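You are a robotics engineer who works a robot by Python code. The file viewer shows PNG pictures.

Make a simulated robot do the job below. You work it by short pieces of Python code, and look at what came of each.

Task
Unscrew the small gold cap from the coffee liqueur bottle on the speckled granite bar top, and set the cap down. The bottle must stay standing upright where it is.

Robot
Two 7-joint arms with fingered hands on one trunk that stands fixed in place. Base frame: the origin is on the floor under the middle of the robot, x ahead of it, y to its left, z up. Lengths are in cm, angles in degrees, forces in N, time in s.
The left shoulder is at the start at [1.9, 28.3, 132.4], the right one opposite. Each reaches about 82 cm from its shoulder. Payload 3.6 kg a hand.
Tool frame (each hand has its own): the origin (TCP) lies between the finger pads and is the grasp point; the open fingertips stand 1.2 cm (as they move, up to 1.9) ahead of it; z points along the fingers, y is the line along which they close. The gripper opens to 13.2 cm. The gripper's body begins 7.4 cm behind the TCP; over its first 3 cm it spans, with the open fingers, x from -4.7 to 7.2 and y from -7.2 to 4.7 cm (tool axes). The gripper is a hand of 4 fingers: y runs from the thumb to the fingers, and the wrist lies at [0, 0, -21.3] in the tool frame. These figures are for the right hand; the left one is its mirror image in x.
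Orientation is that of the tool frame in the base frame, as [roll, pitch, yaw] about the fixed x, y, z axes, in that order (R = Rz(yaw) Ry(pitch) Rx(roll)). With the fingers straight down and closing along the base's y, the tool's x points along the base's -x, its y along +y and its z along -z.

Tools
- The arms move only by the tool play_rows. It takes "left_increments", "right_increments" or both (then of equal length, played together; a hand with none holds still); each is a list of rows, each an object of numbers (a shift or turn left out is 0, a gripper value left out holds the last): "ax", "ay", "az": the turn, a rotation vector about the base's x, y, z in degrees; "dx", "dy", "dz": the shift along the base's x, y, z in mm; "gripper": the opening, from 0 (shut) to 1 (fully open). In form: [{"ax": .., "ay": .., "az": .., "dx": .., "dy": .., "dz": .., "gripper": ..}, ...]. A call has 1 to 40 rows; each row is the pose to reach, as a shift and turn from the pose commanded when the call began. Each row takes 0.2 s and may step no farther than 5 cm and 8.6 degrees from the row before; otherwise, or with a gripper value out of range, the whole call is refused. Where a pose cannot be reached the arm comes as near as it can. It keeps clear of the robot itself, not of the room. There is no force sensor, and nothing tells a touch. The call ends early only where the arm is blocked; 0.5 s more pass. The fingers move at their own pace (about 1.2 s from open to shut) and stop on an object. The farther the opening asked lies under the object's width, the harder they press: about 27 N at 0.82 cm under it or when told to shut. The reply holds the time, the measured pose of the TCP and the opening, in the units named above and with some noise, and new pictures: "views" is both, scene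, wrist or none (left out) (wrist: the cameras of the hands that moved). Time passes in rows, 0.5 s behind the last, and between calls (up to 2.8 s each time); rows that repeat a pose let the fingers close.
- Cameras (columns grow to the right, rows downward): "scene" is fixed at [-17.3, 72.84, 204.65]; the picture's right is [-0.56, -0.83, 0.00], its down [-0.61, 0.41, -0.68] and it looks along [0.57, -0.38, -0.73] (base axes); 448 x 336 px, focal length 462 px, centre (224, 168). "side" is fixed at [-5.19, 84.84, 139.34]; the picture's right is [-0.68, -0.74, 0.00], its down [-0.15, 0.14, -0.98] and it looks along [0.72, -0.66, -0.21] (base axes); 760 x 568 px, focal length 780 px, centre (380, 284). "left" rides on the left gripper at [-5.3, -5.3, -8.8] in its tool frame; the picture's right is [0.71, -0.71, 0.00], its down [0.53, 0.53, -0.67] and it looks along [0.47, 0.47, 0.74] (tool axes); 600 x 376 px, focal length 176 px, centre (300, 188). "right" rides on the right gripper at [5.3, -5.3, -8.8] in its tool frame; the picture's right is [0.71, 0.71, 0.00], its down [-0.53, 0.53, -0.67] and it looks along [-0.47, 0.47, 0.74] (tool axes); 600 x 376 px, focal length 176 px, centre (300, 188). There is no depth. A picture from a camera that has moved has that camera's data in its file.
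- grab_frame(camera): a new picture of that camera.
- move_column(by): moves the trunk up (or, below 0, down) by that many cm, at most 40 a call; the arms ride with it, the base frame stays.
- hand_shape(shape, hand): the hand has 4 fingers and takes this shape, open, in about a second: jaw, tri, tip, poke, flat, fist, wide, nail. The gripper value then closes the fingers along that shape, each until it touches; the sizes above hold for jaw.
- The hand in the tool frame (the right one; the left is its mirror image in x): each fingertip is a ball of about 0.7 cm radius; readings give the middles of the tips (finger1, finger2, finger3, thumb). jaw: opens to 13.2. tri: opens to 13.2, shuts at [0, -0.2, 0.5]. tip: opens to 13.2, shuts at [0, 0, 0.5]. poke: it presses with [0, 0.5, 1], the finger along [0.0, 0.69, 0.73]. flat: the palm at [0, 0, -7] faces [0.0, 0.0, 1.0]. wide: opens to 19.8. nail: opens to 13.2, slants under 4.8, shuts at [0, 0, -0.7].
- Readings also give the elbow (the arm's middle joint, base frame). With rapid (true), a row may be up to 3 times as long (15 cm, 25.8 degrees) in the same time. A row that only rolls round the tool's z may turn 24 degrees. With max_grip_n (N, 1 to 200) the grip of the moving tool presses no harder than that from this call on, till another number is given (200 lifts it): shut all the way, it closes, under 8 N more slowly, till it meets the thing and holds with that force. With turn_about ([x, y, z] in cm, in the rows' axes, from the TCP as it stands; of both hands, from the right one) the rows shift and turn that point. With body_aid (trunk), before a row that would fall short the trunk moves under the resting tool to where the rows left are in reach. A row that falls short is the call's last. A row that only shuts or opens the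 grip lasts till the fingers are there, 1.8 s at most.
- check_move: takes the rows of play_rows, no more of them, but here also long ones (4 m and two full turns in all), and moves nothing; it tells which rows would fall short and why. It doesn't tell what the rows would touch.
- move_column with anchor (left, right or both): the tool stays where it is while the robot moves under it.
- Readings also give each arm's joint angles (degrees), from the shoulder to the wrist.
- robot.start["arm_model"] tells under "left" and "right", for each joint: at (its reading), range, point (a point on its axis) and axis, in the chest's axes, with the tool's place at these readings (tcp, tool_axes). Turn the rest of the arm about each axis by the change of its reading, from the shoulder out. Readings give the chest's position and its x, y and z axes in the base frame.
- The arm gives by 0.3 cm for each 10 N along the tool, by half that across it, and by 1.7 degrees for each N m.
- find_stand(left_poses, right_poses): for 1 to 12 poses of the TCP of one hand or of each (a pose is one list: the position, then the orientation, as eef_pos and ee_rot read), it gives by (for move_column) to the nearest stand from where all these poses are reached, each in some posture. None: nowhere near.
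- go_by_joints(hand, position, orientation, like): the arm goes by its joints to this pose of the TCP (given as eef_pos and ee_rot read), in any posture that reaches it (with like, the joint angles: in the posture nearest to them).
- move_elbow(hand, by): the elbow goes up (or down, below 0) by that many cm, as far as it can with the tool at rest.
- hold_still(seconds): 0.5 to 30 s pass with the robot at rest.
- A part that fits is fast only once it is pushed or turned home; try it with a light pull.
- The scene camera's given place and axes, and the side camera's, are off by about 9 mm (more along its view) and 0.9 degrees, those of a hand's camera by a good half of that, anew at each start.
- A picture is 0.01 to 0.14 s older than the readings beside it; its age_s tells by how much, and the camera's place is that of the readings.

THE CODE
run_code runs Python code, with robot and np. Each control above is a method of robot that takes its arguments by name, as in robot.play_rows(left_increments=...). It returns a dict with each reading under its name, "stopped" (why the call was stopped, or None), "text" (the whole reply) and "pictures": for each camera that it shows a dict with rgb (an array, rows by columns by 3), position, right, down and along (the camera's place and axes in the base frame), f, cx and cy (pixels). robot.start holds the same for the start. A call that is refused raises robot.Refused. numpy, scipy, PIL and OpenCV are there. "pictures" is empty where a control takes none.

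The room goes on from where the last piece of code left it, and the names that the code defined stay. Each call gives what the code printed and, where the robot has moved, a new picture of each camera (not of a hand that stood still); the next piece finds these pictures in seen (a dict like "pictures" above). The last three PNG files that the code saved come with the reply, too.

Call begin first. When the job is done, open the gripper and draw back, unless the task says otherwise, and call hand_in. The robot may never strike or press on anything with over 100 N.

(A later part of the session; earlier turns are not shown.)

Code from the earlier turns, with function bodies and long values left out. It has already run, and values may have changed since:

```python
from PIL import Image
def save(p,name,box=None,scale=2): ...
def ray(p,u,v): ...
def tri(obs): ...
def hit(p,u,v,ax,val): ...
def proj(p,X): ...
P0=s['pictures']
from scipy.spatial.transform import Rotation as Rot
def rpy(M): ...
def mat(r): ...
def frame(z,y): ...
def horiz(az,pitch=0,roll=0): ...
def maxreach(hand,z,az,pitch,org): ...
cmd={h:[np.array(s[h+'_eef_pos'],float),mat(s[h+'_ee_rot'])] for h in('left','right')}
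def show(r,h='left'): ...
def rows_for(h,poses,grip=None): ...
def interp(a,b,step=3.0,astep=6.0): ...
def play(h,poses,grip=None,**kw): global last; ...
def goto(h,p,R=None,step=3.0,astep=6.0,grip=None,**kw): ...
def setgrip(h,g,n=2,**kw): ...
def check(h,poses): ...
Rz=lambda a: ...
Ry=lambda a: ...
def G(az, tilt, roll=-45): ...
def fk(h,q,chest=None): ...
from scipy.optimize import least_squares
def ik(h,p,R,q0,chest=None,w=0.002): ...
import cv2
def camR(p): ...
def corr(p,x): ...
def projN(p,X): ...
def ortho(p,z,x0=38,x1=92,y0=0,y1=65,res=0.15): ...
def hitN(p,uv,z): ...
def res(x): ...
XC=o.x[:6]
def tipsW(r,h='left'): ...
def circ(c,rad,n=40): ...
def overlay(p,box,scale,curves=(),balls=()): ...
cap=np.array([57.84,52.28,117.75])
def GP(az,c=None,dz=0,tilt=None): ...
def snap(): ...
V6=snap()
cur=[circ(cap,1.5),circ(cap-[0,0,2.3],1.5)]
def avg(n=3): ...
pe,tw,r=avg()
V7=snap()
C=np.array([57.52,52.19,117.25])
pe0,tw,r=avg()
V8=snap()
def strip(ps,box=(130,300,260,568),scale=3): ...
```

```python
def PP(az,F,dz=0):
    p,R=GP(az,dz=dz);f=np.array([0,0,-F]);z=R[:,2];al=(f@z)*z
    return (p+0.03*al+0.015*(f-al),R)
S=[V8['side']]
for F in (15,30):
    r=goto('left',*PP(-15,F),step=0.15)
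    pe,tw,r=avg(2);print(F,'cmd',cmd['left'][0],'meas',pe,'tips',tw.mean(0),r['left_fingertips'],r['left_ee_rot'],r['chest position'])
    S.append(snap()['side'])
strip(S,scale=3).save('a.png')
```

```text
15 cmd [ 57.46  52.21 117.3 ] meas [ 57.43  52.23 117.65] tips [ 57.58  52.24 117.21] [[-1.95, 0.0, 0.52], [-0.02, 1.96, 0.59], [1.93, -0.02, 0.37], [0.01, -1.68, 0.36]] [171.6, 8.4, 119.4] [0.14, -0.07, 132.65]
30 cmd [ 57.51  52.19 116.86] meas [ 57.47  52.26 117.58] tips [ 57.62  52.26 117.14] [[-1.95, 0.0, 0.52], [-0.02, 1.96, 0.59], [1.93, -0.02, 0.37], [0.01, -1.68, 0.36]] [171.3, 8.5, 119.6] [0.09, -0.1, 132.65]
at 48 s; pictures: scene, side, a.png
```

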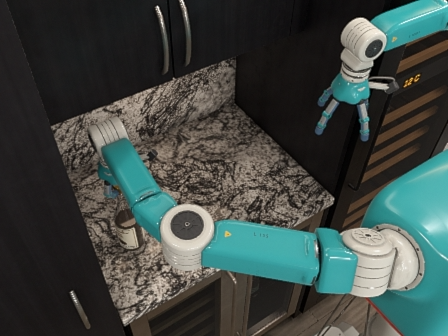

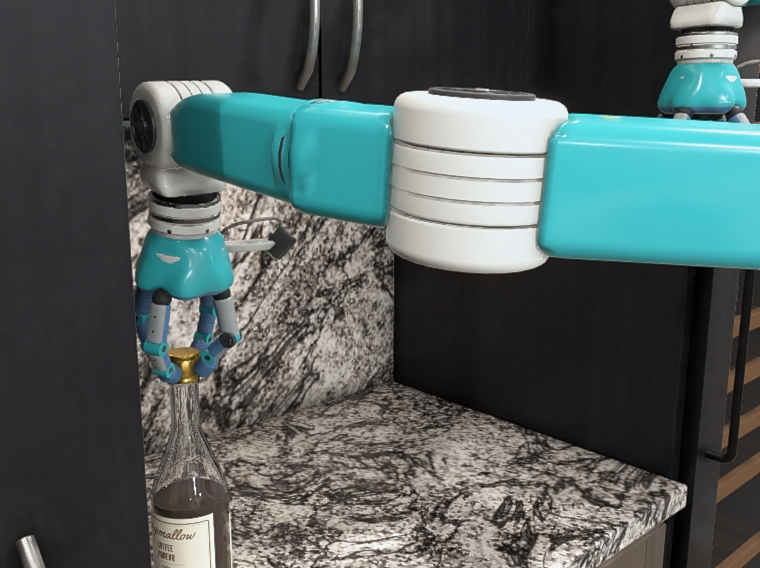

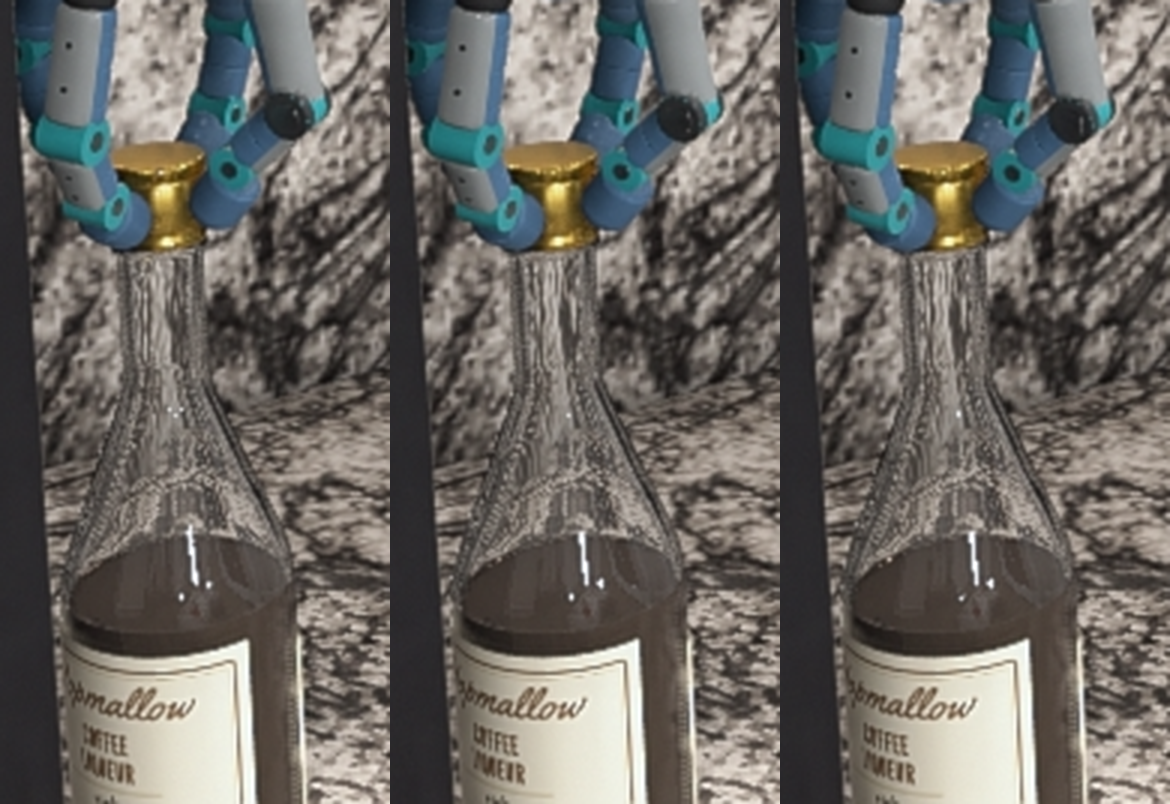

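```python
def label_edge(p):
    g=p['rgb'].astype(float).mean(-1)[522:545].mean(0)
    d=g[196:228]-g[197:229];i=int(np.argmax(d));w=np.clip(d[max(i-1,0):i+2],0,None)
    return round(196+1+float((np.arange(max(i-1,0),max(i-1,0)+len(w))*w).sum()/w.sum()),2)
print([label_edge(p) for p in [P0['side']]+S])
r=goto('left',*PP(-15,40),step=0.15)
S=[snap()];az=-15
def turn(a0,a1,F,step=2.0,dz0=0,dz1=0):
    n=int(np.ceil(abs(a1-a0)/step));return play('left',[PP(a0+(a1-a0)*t,F,dz0+(dz1-dz0)*t) for t in np.arange(1,n+1)/n])
def rep(r):
    e=Rot.from_matrix(cmd['left'][1]@mat(r['left_ee_rot']).T).as_rotvec(degrees=True)
    print('err',cmd['left'][0]-r['left_eef_pos'],'rot err',e,'tips',r['left_fingertips'],'label',label_edge(S[-1]['side']))
rep(r)
for a in (-10,-5,0):
    r=turn(az,a,40);az=a;S.append(snap());rep(r)
strip([x['side'] for x in S],scale=3).save('a.png')
strip([x['left'] for x in S],box=(240,60,360,230),scale=3).save('b.png')
```

```text
[214.18, 213.81, 214.07, 214.08]
err [ 0.06 -0.07 -0.97] rot err [-0.04  0.38 -0.09] tips [[-1.95, 0.0, 0.52], [-0.02, 1.96, 0.59], [1.93, -0.02, 0.37], [0.01, -1.68, 0.36]] label 213.78
err [ 0.01  0.05 -0.95] rot err [-0.05  0.15  0.34] tips [[-1.95, 0.0, 0.52], [-0.02, 1.96, 0.59], [1.93, -0.02, 0.37], [0.01, -1.68, 0.36]] label 215.96
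err [-0.    0.1  -0.95] rot err [-0.04  0.29  0.43] tips [[-1.95, 0.0, 0.52], [-0.02, 1.96, 0.59], [1.93, -0.02, 0.37], [0.01, -1.68, 0.36]] label 218.59
err [-0.04  0.07 -0.94] rot err [0.   0.35 0.23] tips [[-1.93, -0.05, 0.43], [-0.02, 1.96, 0.59], [1.93, -0.02, 0.37], [0.01, -1.68, 0.36]] label 220.45
at 52 s; pictures: scene, left, side, a.png, b.png
```

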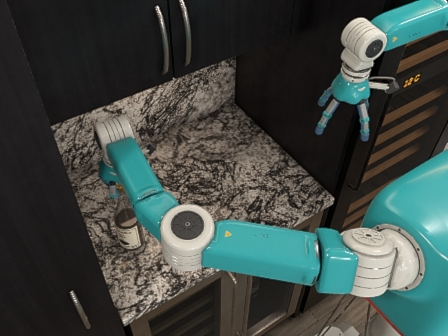

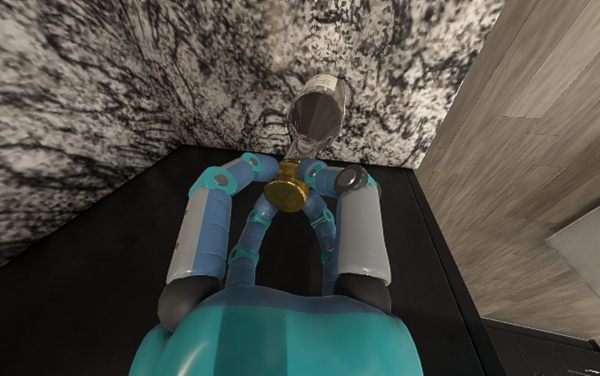

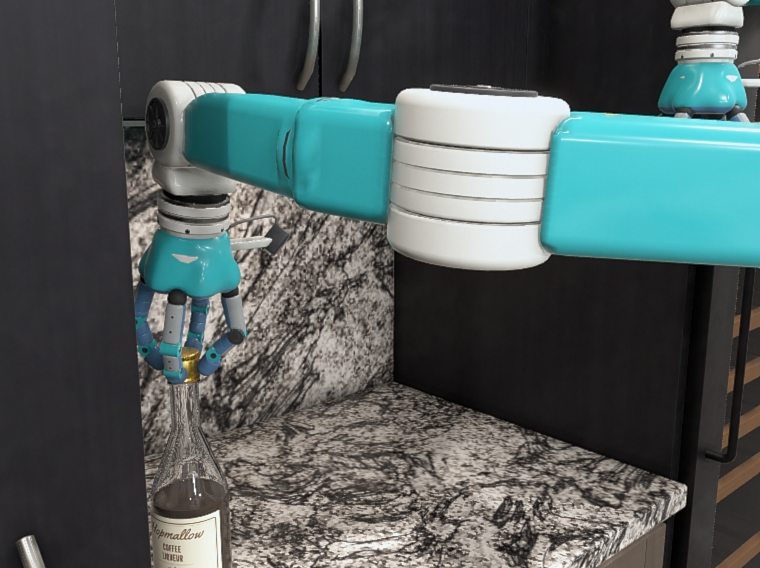

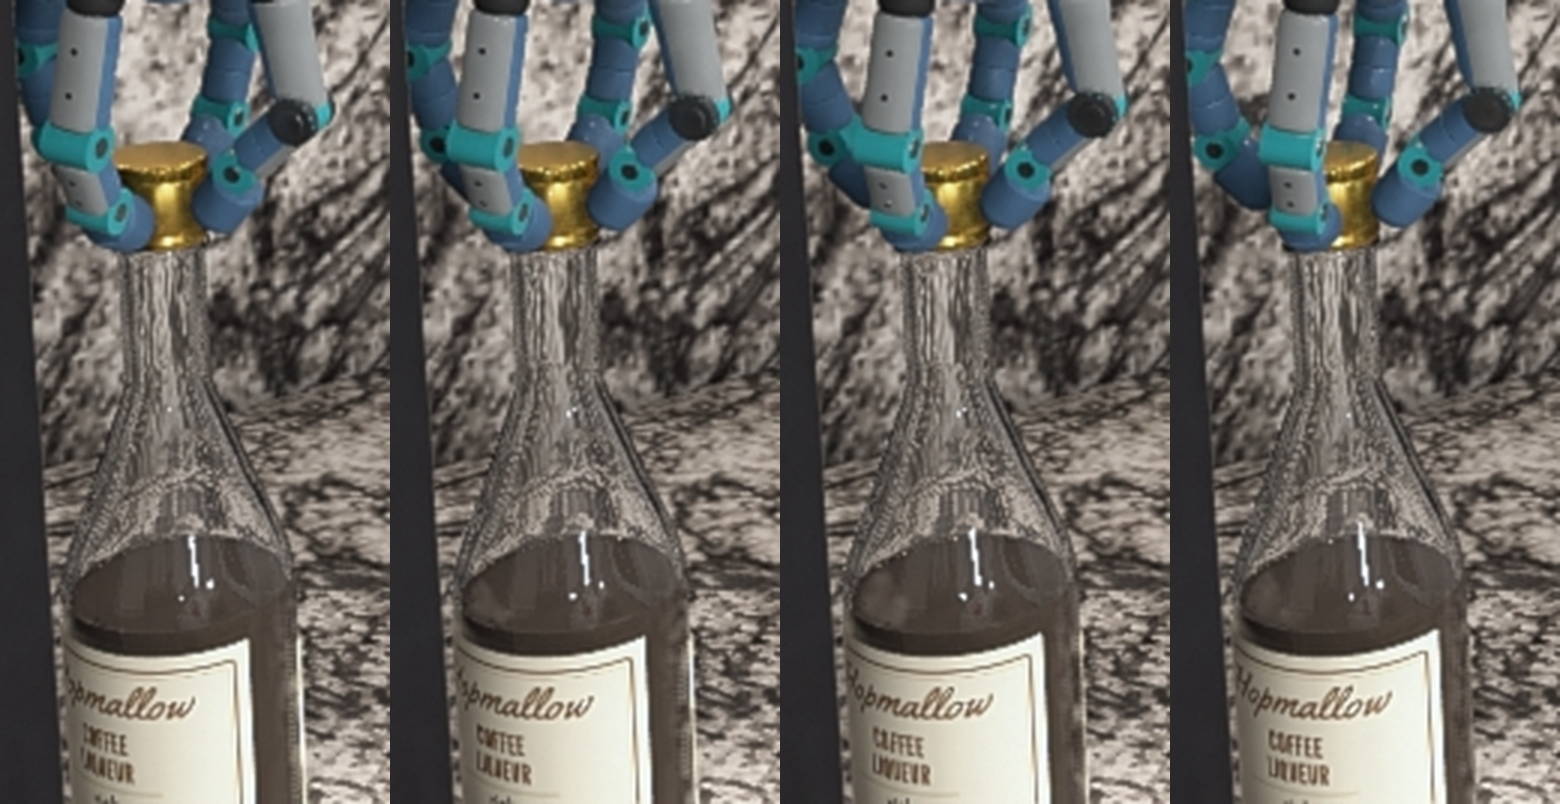

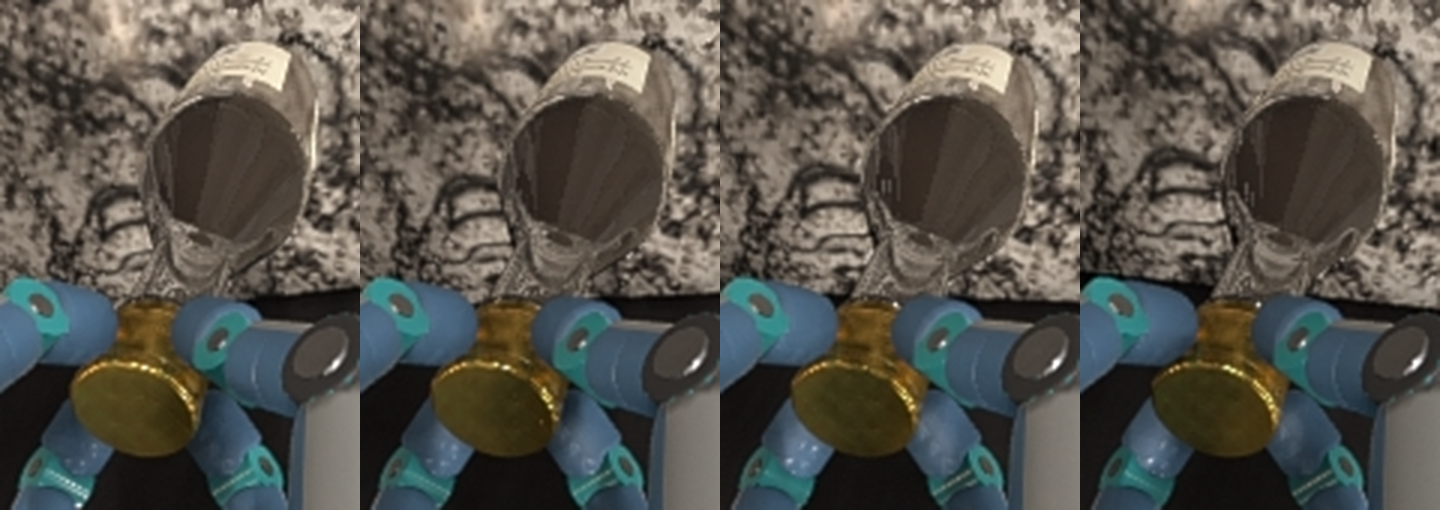

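```python
def avgrep(n=3):
    rs=[robot.hold_still(seconds=0.5) for i in range(n)]
    e=np.mean([Rot.from_matrix(cmd['left'][1]@mat(x['left_ee_rot']).T).as_rotvec(degrees=True) for x in rs],0)
    d=cmd['left'][0]-np.mean([x['left_eef_pos'] for x in rs],0)
    print('err',d,'F~',round(-d[2]/0.0293),'rot err',e,'tipz',tipsW(rs[-1])[:,2],'chest',rs[-1]['chest position'])
    return rs[-1]
avgrep()
r=goto('left',*PP(0,15),step=0.15)
r=turn(0,-15,15);az=-15;S=[snap()];rep(r);avgrep()
for F in (45,62):
    r=goto('left',*PP(-15,F),step=0.15);S.append(snap());rep(r);avgrep(2)
strip([x['side'] for x in S],scale=3).save('a.png')
```

```text
err [-0.04  0.07 -0.94] F~ 32 rot err [0.   0.35 0.23] tipz [117.37 117.23 116.85 116.9 ] chest [0.06, -0.08, 132.57]
err [-0.12 -0.02 -0.31] rot err [ 0.35 -0.31 -0.27] tips [[-1.9, -0.01, 0.55], [-0.06, 1.85, 0.39], [1.93, -0.02, 0.37], [-0.09, -1.91, 0.54]] label 217.86
err [-0.08 -0.01 -0.3 ] F~ 10 rot err [ 0.26 -0.36 -0.07] tipz [117.34 117.48 116.95 116.82] chest [0.16, -0.04, 132.61]
err [ 0.15  0.15 -1.12] rot err [ 0.23  0.3  -0.06] tips [[-1.91, 0.04, 0.43], [-0.06, 1.85, 0.39], [1.93, -0.02, 0.37], [-0.02, -1.91, 0.44]] label 217.94
err [ 0.15  0.15 -1.12] F~ 38 rot err [ 0.23  0.3  -0.06] tipz [117.42 117.44 116.88 116.83] chest [-0.11, -0.11, 132.68]
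err [ 0.25  0.08 -1.65] rot err [ 0.04  0.42 -0.09] tips [[-1.91, 0.04, 0.43], [-0.03, 1.93, 0.53], [1.91, 0.06, 0.28], [0.0, -1.84, 0.45]] label 217.34
err [ 0.21  0.07 -1.64] F~ 56 rot err [-0.01  0.51 -0.3 ] tipz [117.44 117.35 117.01 117.  ] chest [-0.02, -0.05, 132.69]
at 63 s; pictures: scene, left, side, a.png
```

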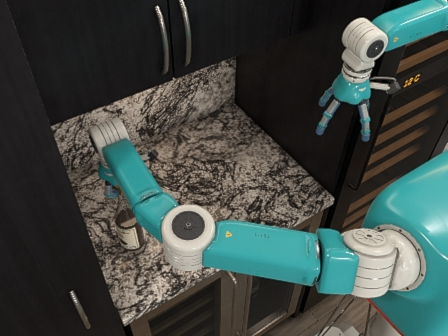

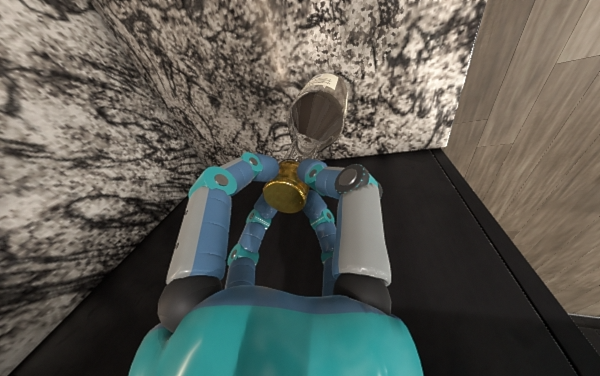

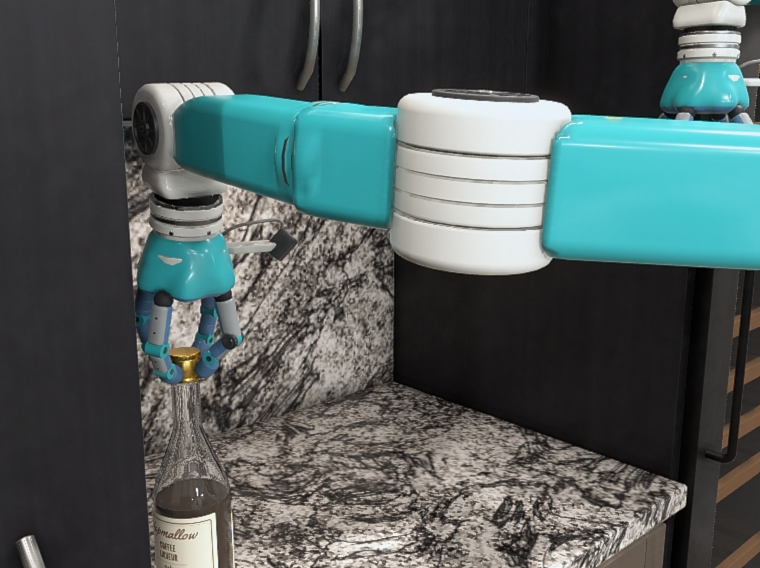

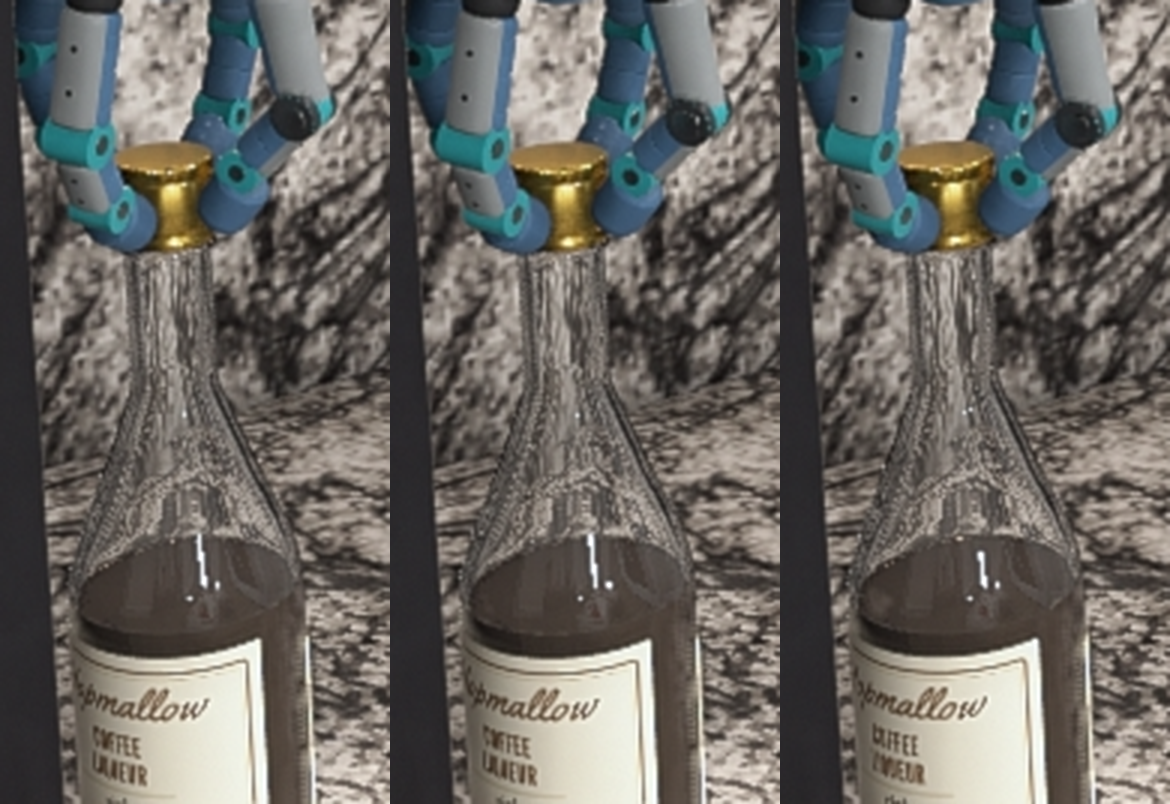

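```python
S=[snap()]
for a in (-11,-7,-3):
    r=turn(az,a,62);az=a;S.append(snap());rep(r)
strip([x['side'] for x in S],scale=3).save('a.png')
strip([x['left'] for x in S],box=(240,60,360,230),scale=3).save('b.png')
```

```text
err [ 0.01  0.25 -1.49] rot err [-0.15  0.67  0.17] tips [[-1.91, 0.04, 0.43], [-0.03, 1.93, 0.53], [1.91, 0.06, 0.28], [-0.01, -1.66, 0.31]] label 218.0
err [ 0.18  0.23 -1.46] rot err [-0.01  0.92  0.25] tips [[-1.91, 0.04, 0.43], [-0.03, 1.93, 0.53], [1.8, 0.01, 0.34], [-0.01, -1.66, 0.31]] label 220.94
err [ 0.06  0.28 -1.45] rot err [0.03 0.49 0.41] tips [[-1.91, 0.04, 0.43], [-0.03, 1.93, 0.53], [1.8, 0.01, 0.34], [-0.01, -1.66, 0.31]] label 222.31
at 65 s; pictures: scene, left, side, a.png, b.png
```

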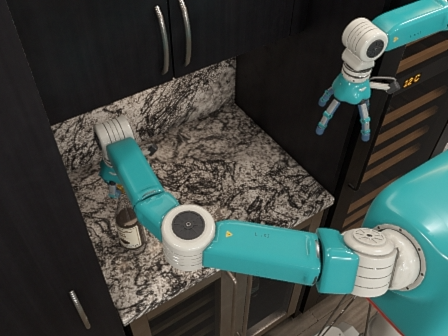

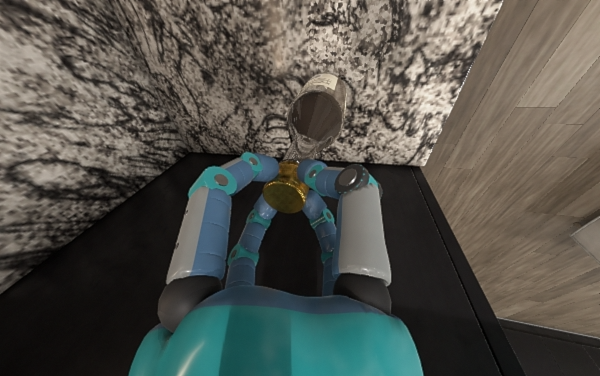

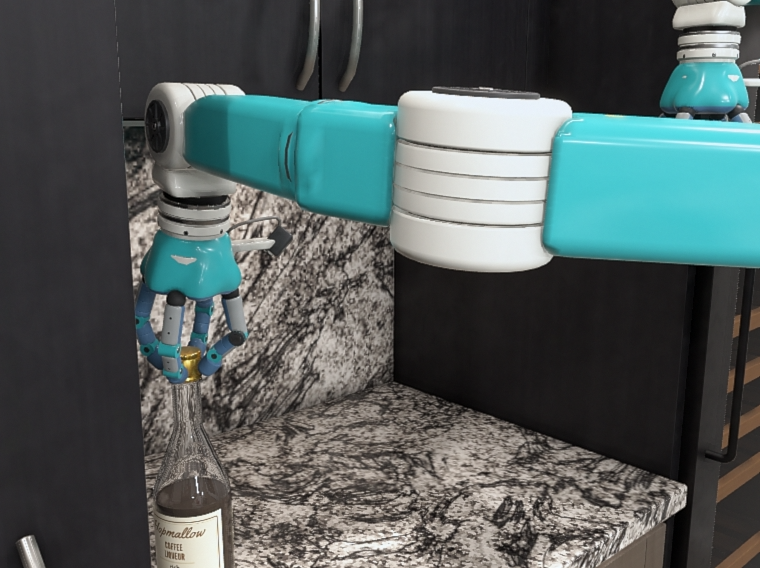

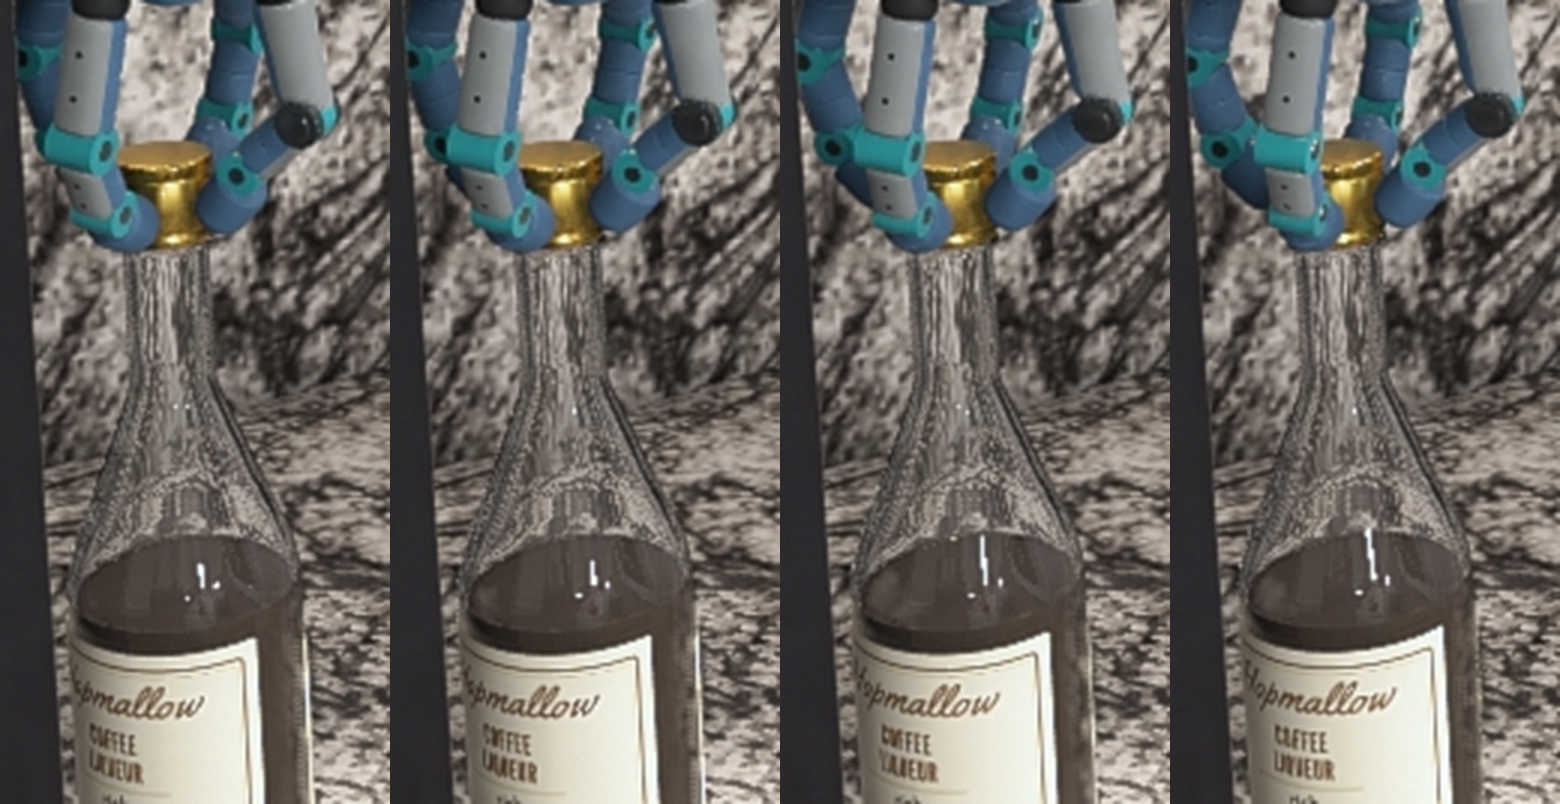

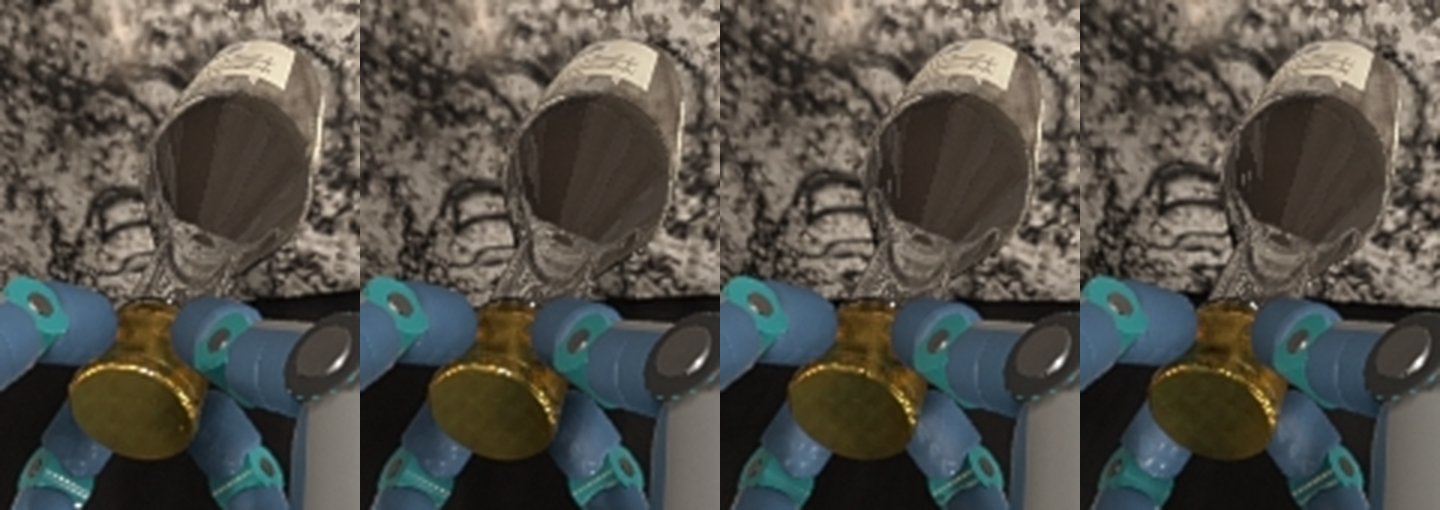

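```python
S2=S
r=turn(az,-15,62);az=-15;S=[snap()];rep(r)
r=goto('left',*PP(-15,0),step=0.2);S.append(snap());rep(r)
r=setgrip('left',0,3,max_grip_n=4)
r=setgrip('left',4.2/13.2,4);robot.hold_still(seconds=1);S.append(snap());rep(r)
strip([V6['side']]+[x['side'] for x in S],scale=3).save('a.png')
```

```text
err [ 0.19 -0.   -1.51] rot err [ 0.12  0.7  -0.92] tips [[-1.91, 0.04, 0.43], [0.04, 2.09, 0.5], [1.8, 0.01, 0.34], [-0.01, -1.66, 0.31]] label 215.68
err [-0.12 -0.02  0.08] rot err [-0.16 -0.03 -0.24] tips [[-1.96, 0.02, 0.51], [0.04, 2.09, 0.5], [1.89, 0.0, 0.4], [0.06, -1.75, 0.38]] label 213.64
err [-0.07 -0.01 -0.07] rot err [-0.12  0.1  -0.26] tips [[-2.86, 0.13, 0.47], [0.01, 2.84, 0.63], [2.77, 0.02, 0.51], [0.03, -2.81, 0.46]] label 213.94
at 73 s; pictures: scene, left, side, a.png
```

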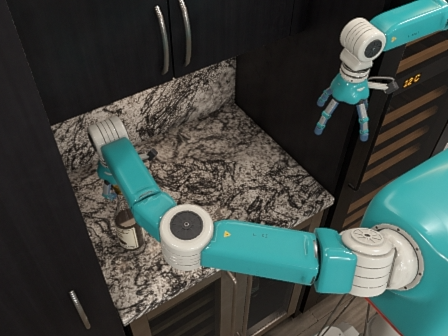

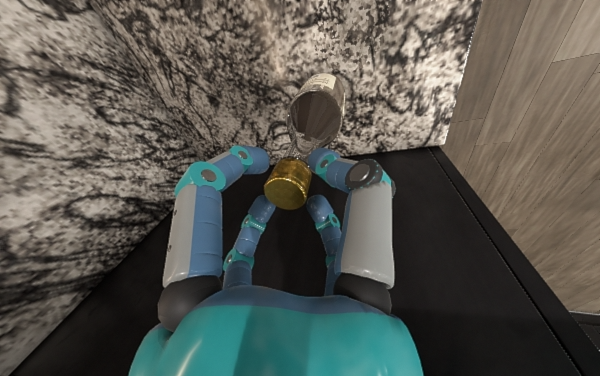

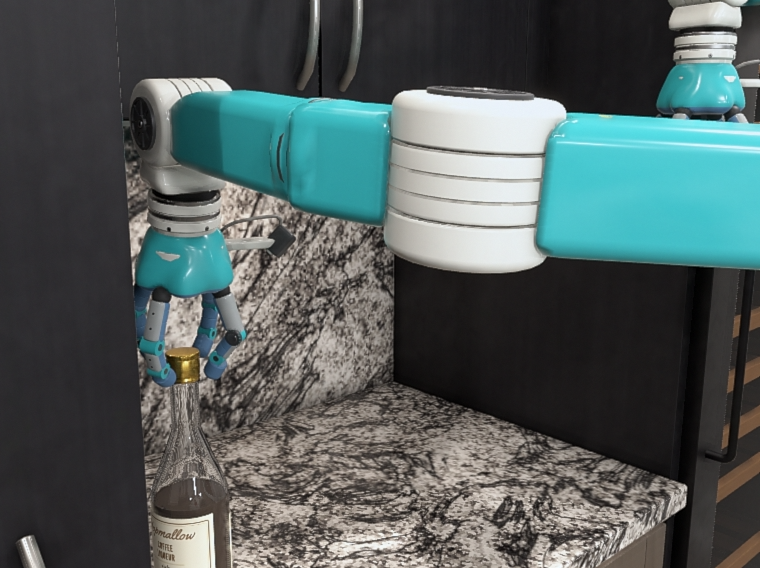

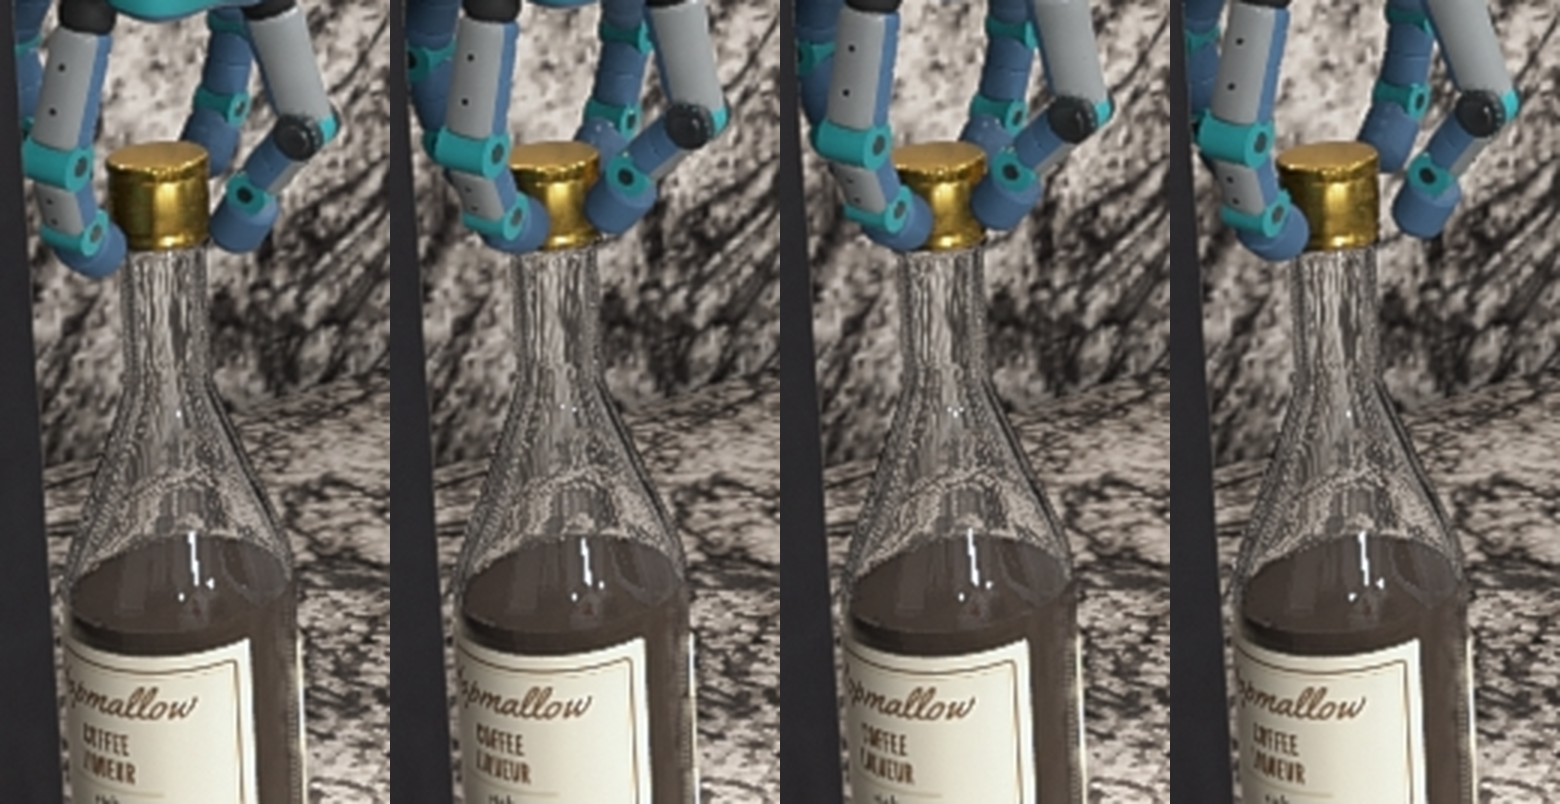

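```python
from scipy import ndimage as ndi
def gold(p):
    a=p['rgb'].astype(float);g=(a[...,0]-a[...,2])/(a.sum(-1)/3+15)
    return ndi.gaussian_filter(np.clip((g-0.25)/0.25,0,1),0.8)
def gray(p):
    return cv2.cvtColor(p['rgb'],cv2.COLOR_RGB2GRAY)
def shift_fit(A,B,box,x0=(0,0)):
    u,v=np.meshgrid(np.arange(box[0],box[2]),np.arange(box[1],box[3]));a=A[v,u].ravel()
    def f(x):
        b=ndi.map_coordinates(B,[v.ravel()+x[1],u.ravel()+x[0]],order=1);return b*x[2]+x[3]-a
    o=least_squares(f,[x0[0]+.01,x0[1]+.01,1,0],loss='soft_l1',f_scale=a.std()*0.2,diff_step=None);return o.x[:2]
CAPZ=118.15
class Ref:
    def __init__(s,V):
        s.V=V;s.cam=corr(V['left'],XC);g=gray(V['left'])
        m=np.zeros(g.shape,np.uint8);uv=cv2.goodFeaturesToTrack(g,1500,0.02,5).reshape(-1,2)
        X=hitN(s.cam,uv+.5,92.3)
        ok=(X[:,0]>40)&(X[:,0]<90)&(X[:,1]<62)&(X[:,1]>0)&(uv[:,1]<135)&~((abs(uv[:,0]-318)<42)&(uv[:,1]>62))
        s.uv=uv[ok].astype(np.float32);s.X=X[ok];s.g=g
        s.cl=np.array([287.5,195.5]);s.cs=np.array([182.3,352.5])
        s.c0=tri3([(s.cam,*s.cl),(SIDE,*s.cs)])
    def pose(s,V):
        c=corr(V['left'],XC);g=gray(V['left'])
        # warp the reference into the predicted view, then track
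        H,_=cv2.findHomography(s.uv,(projN(c,s.X)-.5).astype(np.float32));gw=cv2.warpPerspective(s.g,H,g.shape[::-1],flags=cv2.INTER_CUBIC)
        p0=(projN(c,s.X)-.5).astype(np.float32)
        p1,st,e=cv2.calcOpticalFlowPyrLK(gw,g,p0,None,winSize=(15,15),maxLevel=2)
        ok=(st.ravel()==1)&(p1[:,0]>8)&(p1[:,0]<592)&(p1[:,1]>8)&(p1[:,1]<135)
        o=least_squares(lambda x:(projN(corr(c,x),s.X[ok])-.5-p1[ok]).ravel(),np.zeros(6),loss='cauchy',f_scale=0.2)
        return corr(c,o.x),np.median(abs(o.fun))
    def meas(s,V):
        c,e=s.pose(V)
        dl=shift_fit(gold(s.V['left']),gold(V['left']),(264,192,312,216))
        ds=shift_fit(gold(s.V['side']),gold(V['side']),(177,344,204,358))
        lab=shift_fit(ndi.gaussian_filter(gray(s.V['side']).astype(float),.8),ndi.gaussian_filter(gray(V['side']).astype(float),.8),(165,505,218,562))
        d=tri3([(c,*(s.cl+dl)),(SIDE,*(s.cs+ds))])-s.c0
        return d,dl,ds,lab,round(e,2)
def tri3(obs):
    A=np.zeros((3,3));b=np.zeros(3)
    for p,u,v in obs:
        o,d=ray(p,u,v);M=np.eye(3)-np.outer(d,d);A+=M;b+=M@o
    return np.linalg.solve(A,b)
SIDE=corr(P0['side'],np.array([0,0,0,-0.4,-0.4,0]))
ref=Ref(snap());print(len(ref.uv),ref.c0)
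np.set_printoptions(precision=3)
print('same',ref.meas(snap()))
r=setgrip('left',0,6,max_grip_n=3);print('light',ref.meas(snap()),r['left_fingertips'])
r=setgrip('left',0,6,max_grip_n=200);print('full',ref.meas(snap()),r['left_fingertips'])
for F in (20,40):
    r=goto('left',*PP(-15,F),step=0.15);V=snap();print(F,ref.meas(V),cmd['left'][0]-r['left_eef_pos'])
```

```text
651 [ 57.57  52.25 118.08]
same (array([-0.005,  0.001, -0.001]), array([ 0.074, -0.011]), array([0.014, 0.027]), array([ 0.001, -0.001]), np.float64(0.01))
light (array([ 0.008, -0.007, -0.025]), array([ 0.179, -0.175]), array([-0.047,  0.139]), array([0.048, 0.034]), np.float64(0.03)) [[-2.11, -0.03, 0.47], [0.06, 2.04, 0.66], [1.99, 0.01, 0.49], [0.0, -1.91, 0.48]]
full (array([ 0.085,  0.063, -0.027]), array([-0.687,  1.117]), array([-1.207,  0.064]), array([-0.448,  0.041]), np.float64(0.07)) [[-1.88, 0.04, 0.5], [0.0, 2.12, 0.44], [1.86, -0.12, 0.39], [0.05, -1.69, 0.35]]
20 (array([ 0.012,  0.008, -0.031]), array([-0.918,  1.876]), array([-0.182,  0.247]), array([-0.22 ,  0.171]), np.float64(0.07)) [ 0.139  0.061 -0.478]
40 (array([ 0.053, -0.026, -0.037]), array([-1.118,  2.544]), array([-0.073,  0.102]), array([-0.185, -0.053]), np.float64(0.06)) [ 0.157  0.045 -0.895]
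at 79 s; pictures: scene, left, side
```

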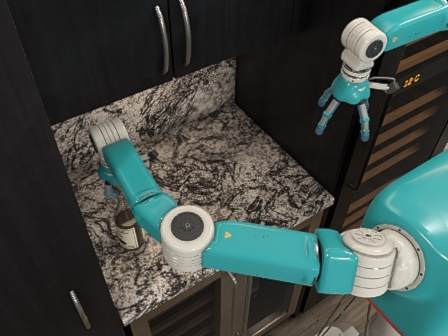

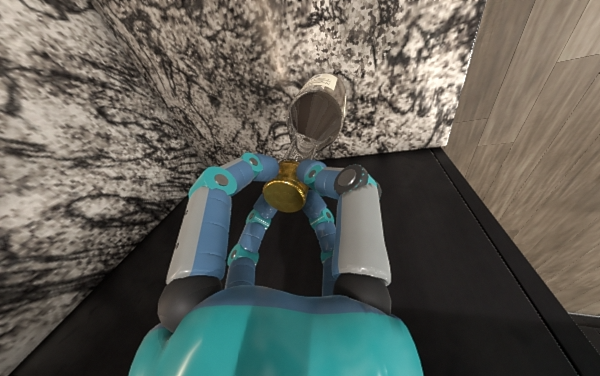

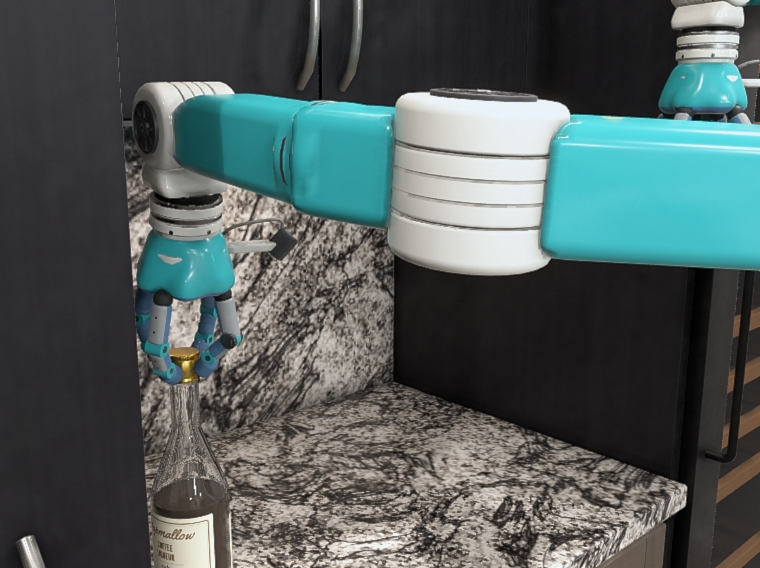

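```python
def status(tag,r):
    V=snap();m=ref.meas(V);e=cmd['left'][0]-r['left_eef_pos']
    re=Rot.from_matrix(cmd['left'][1]@mat(r['left_ee_rot']).T).as_rotvec(degrees=True)
    print(tag,'cap',m[0],'lab',m[3],'edge',label_edge(V['side']),'| err',np.round(e,2),'F',round(-e[2]/.0293),'rot',np.round(re,2),'tipz',np.round(tipsW(r)[:,2],1))
    return m[0],V
for F in (55,70,70,70):
    if F==55: d=np.array([0.053,-0.026,0])
    C[:2]-=1.3*d[:2]
    r=goto('left',*PP(-15,F),step=0.15);d,V=status(F,r)
print(C)
```

```text
55 cap [ 0.022 -0.019 -0.034] lab [-0.156 -0.069] edge 213.76 | err [ 0.14  0.06 -1.31] F 45 rot [-0.15  0.77 -0.25] tipz [117.2 117.3 116.8 116.8]
70 cap [ 0.047 -0.017 -0.029] lab [-0.235 -0.08 ] edge 213.69 | err [ 0.03  0.08 -1.84] F 63 rot [-0.21  1.08 -0.09] tipz [117.3 117.4 116.9 117. ]
70 cap [ 0.035 -0.014 -0.029] lab [-0.248 -0.077] edge 213.68 | err [-0.01  0.1  -1.84] F 63 rot [-0.21  1.08 -0.09] tipz [117.3 117.4 116.9 117. ]
70 cap [ 0.038 -0.006 -0.028] lab [-0.268 -0.066] edge 213.66 | err [-0.07  0.12 -1.84] F 63 rot [-0.21  1.08 -0.09] tipz [117.3 117.4 116.9 117. ]
[ 57.316  52.288 117.25 ]
at 82 s; pictures: scene, side
```

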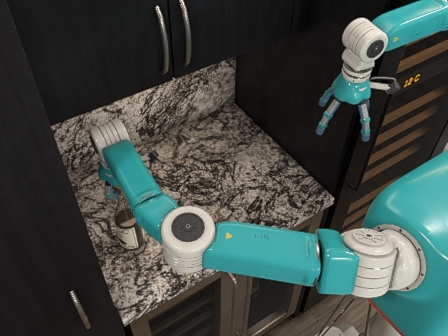

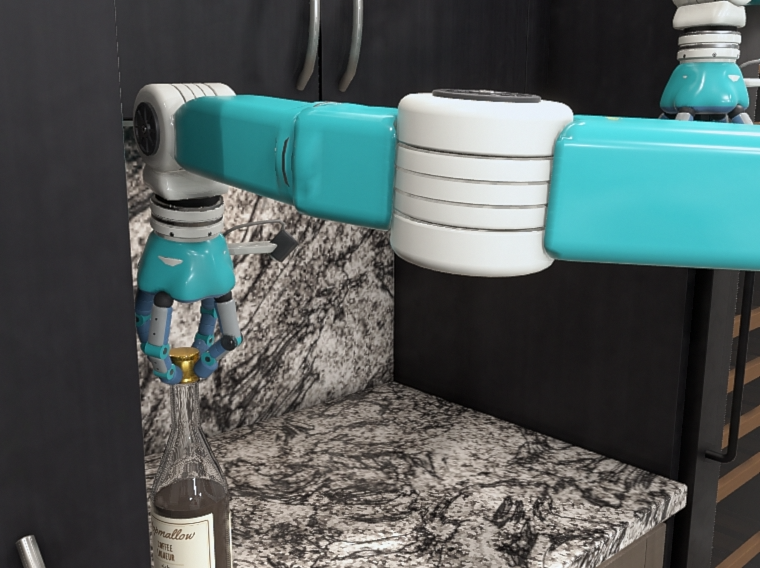

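```python
S=[]
for a in (-13,-11,-9,-7,-5):
    r=turn(az,a,70);az=a;d,V=status(a,r);S.append(V)
strip([x['left'] for x in S],box=(240,60,360,230),scale=3).save('b.png')
```

```text
-13 cap [ 0.036 -0.017 -0.033] lab [-0.013 -0.137] edge 213.92 | err [-0.06  0.13 -1.83] F 62 rot [-0.16  1.12  0.31] tipz [117.3 117.4 116.9 117. ]
-11 cap [ 0.039 -0.02  -0.042] lab [ 0.152 -0.125] edge 214.1 | err [-0.07  0.16 -1.83] F 62 rot [-0.33  1.14  0.69] tipz [117.4 117.4 116.9 117. ]
-9 cap [ 0.074 -0.042 -0.06 ] lab [ 1.241 -0.317] edge 215.2 | err [-0.07  0.18 -1.83] F 62 rot [-0.09  1.08  0.82] tipz [117.3 117.4 116.9 117. ]
-7 cap [ 0.06  -0.032 -0.069] lab [ 1.756 -0.224] edge 215.71 | err [-0.07  0.17 -1.83] F 62 rot [-0.35  1.04  0.91] tipz [117.4 117.4 116.9 117. ]
-5 cap [ 0.025 -0.03  -0.078] lab [ 2.803 -0.178] edge 216.77 | err [-0.04  0.16 -1.82] F 62 rot [-0.31  1.09  0.61] tipz [117.4 117.4 116.8 117. ]
at 84 s; pictures: scene, left, side, b.png
```

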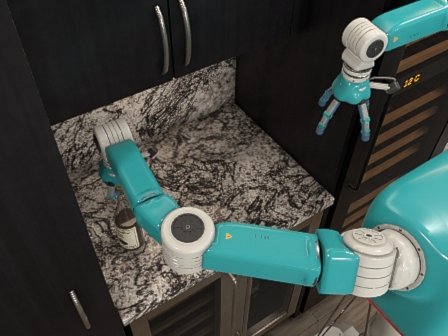

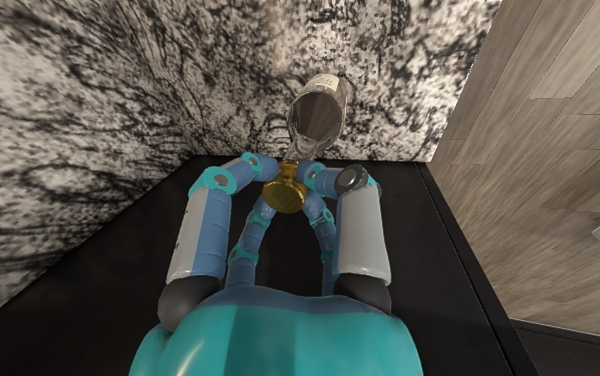

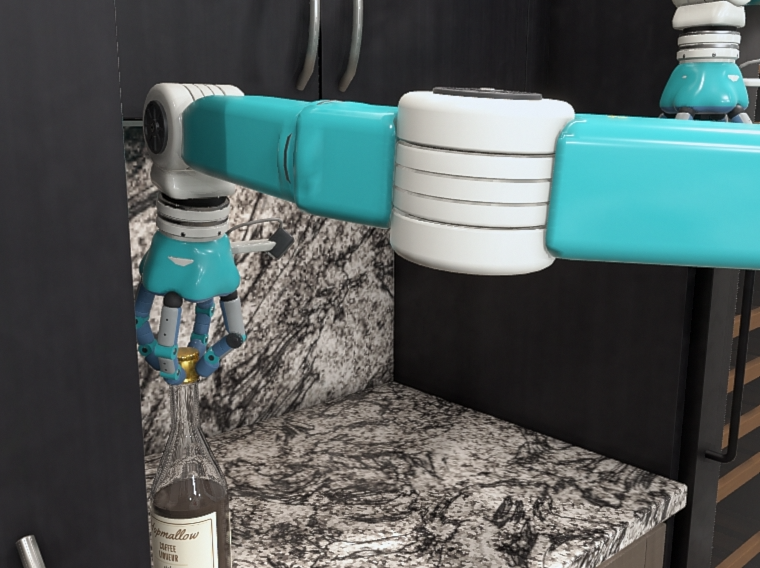

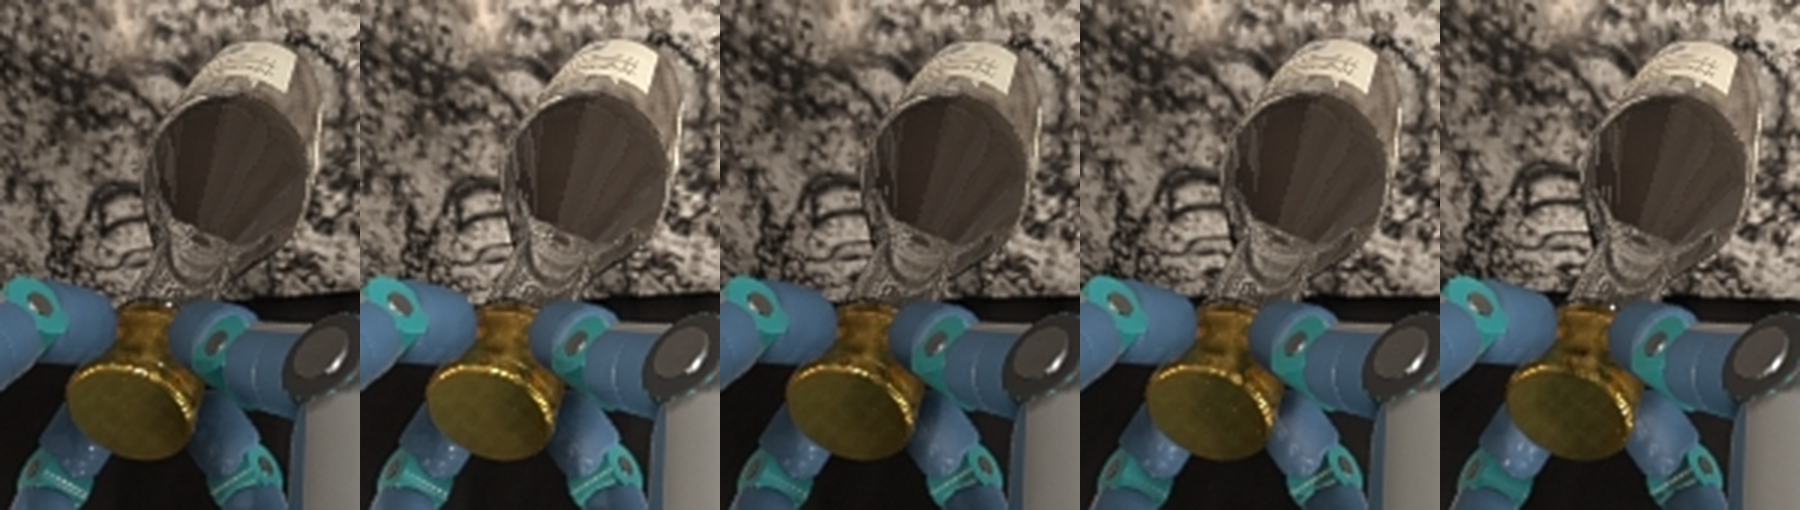

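```python
r=turn(az,9,70,step=7);az=9;d,V=status(az,r);S.append(V)
strip([x['left'] for x in (S[0],S[-2],S[-1])],box=(240,60,360,230),scale=4).save('b.png')
strip([x['side'] for x in (S[0],S[-2],S[-1])],scale=3).save('a.png')
```

```text
9 cap [-0.068  0.011 -0.12 ] lab [0.638 0.284] edge 221.21 | err [-0.08  0.15 -1.83] F 62 rot [-0.36  1.08  0.62] tipz [117.3 117.4 116.9 117. ]
at 85 s; pictures: scene, left, side, b.png, a.png
```

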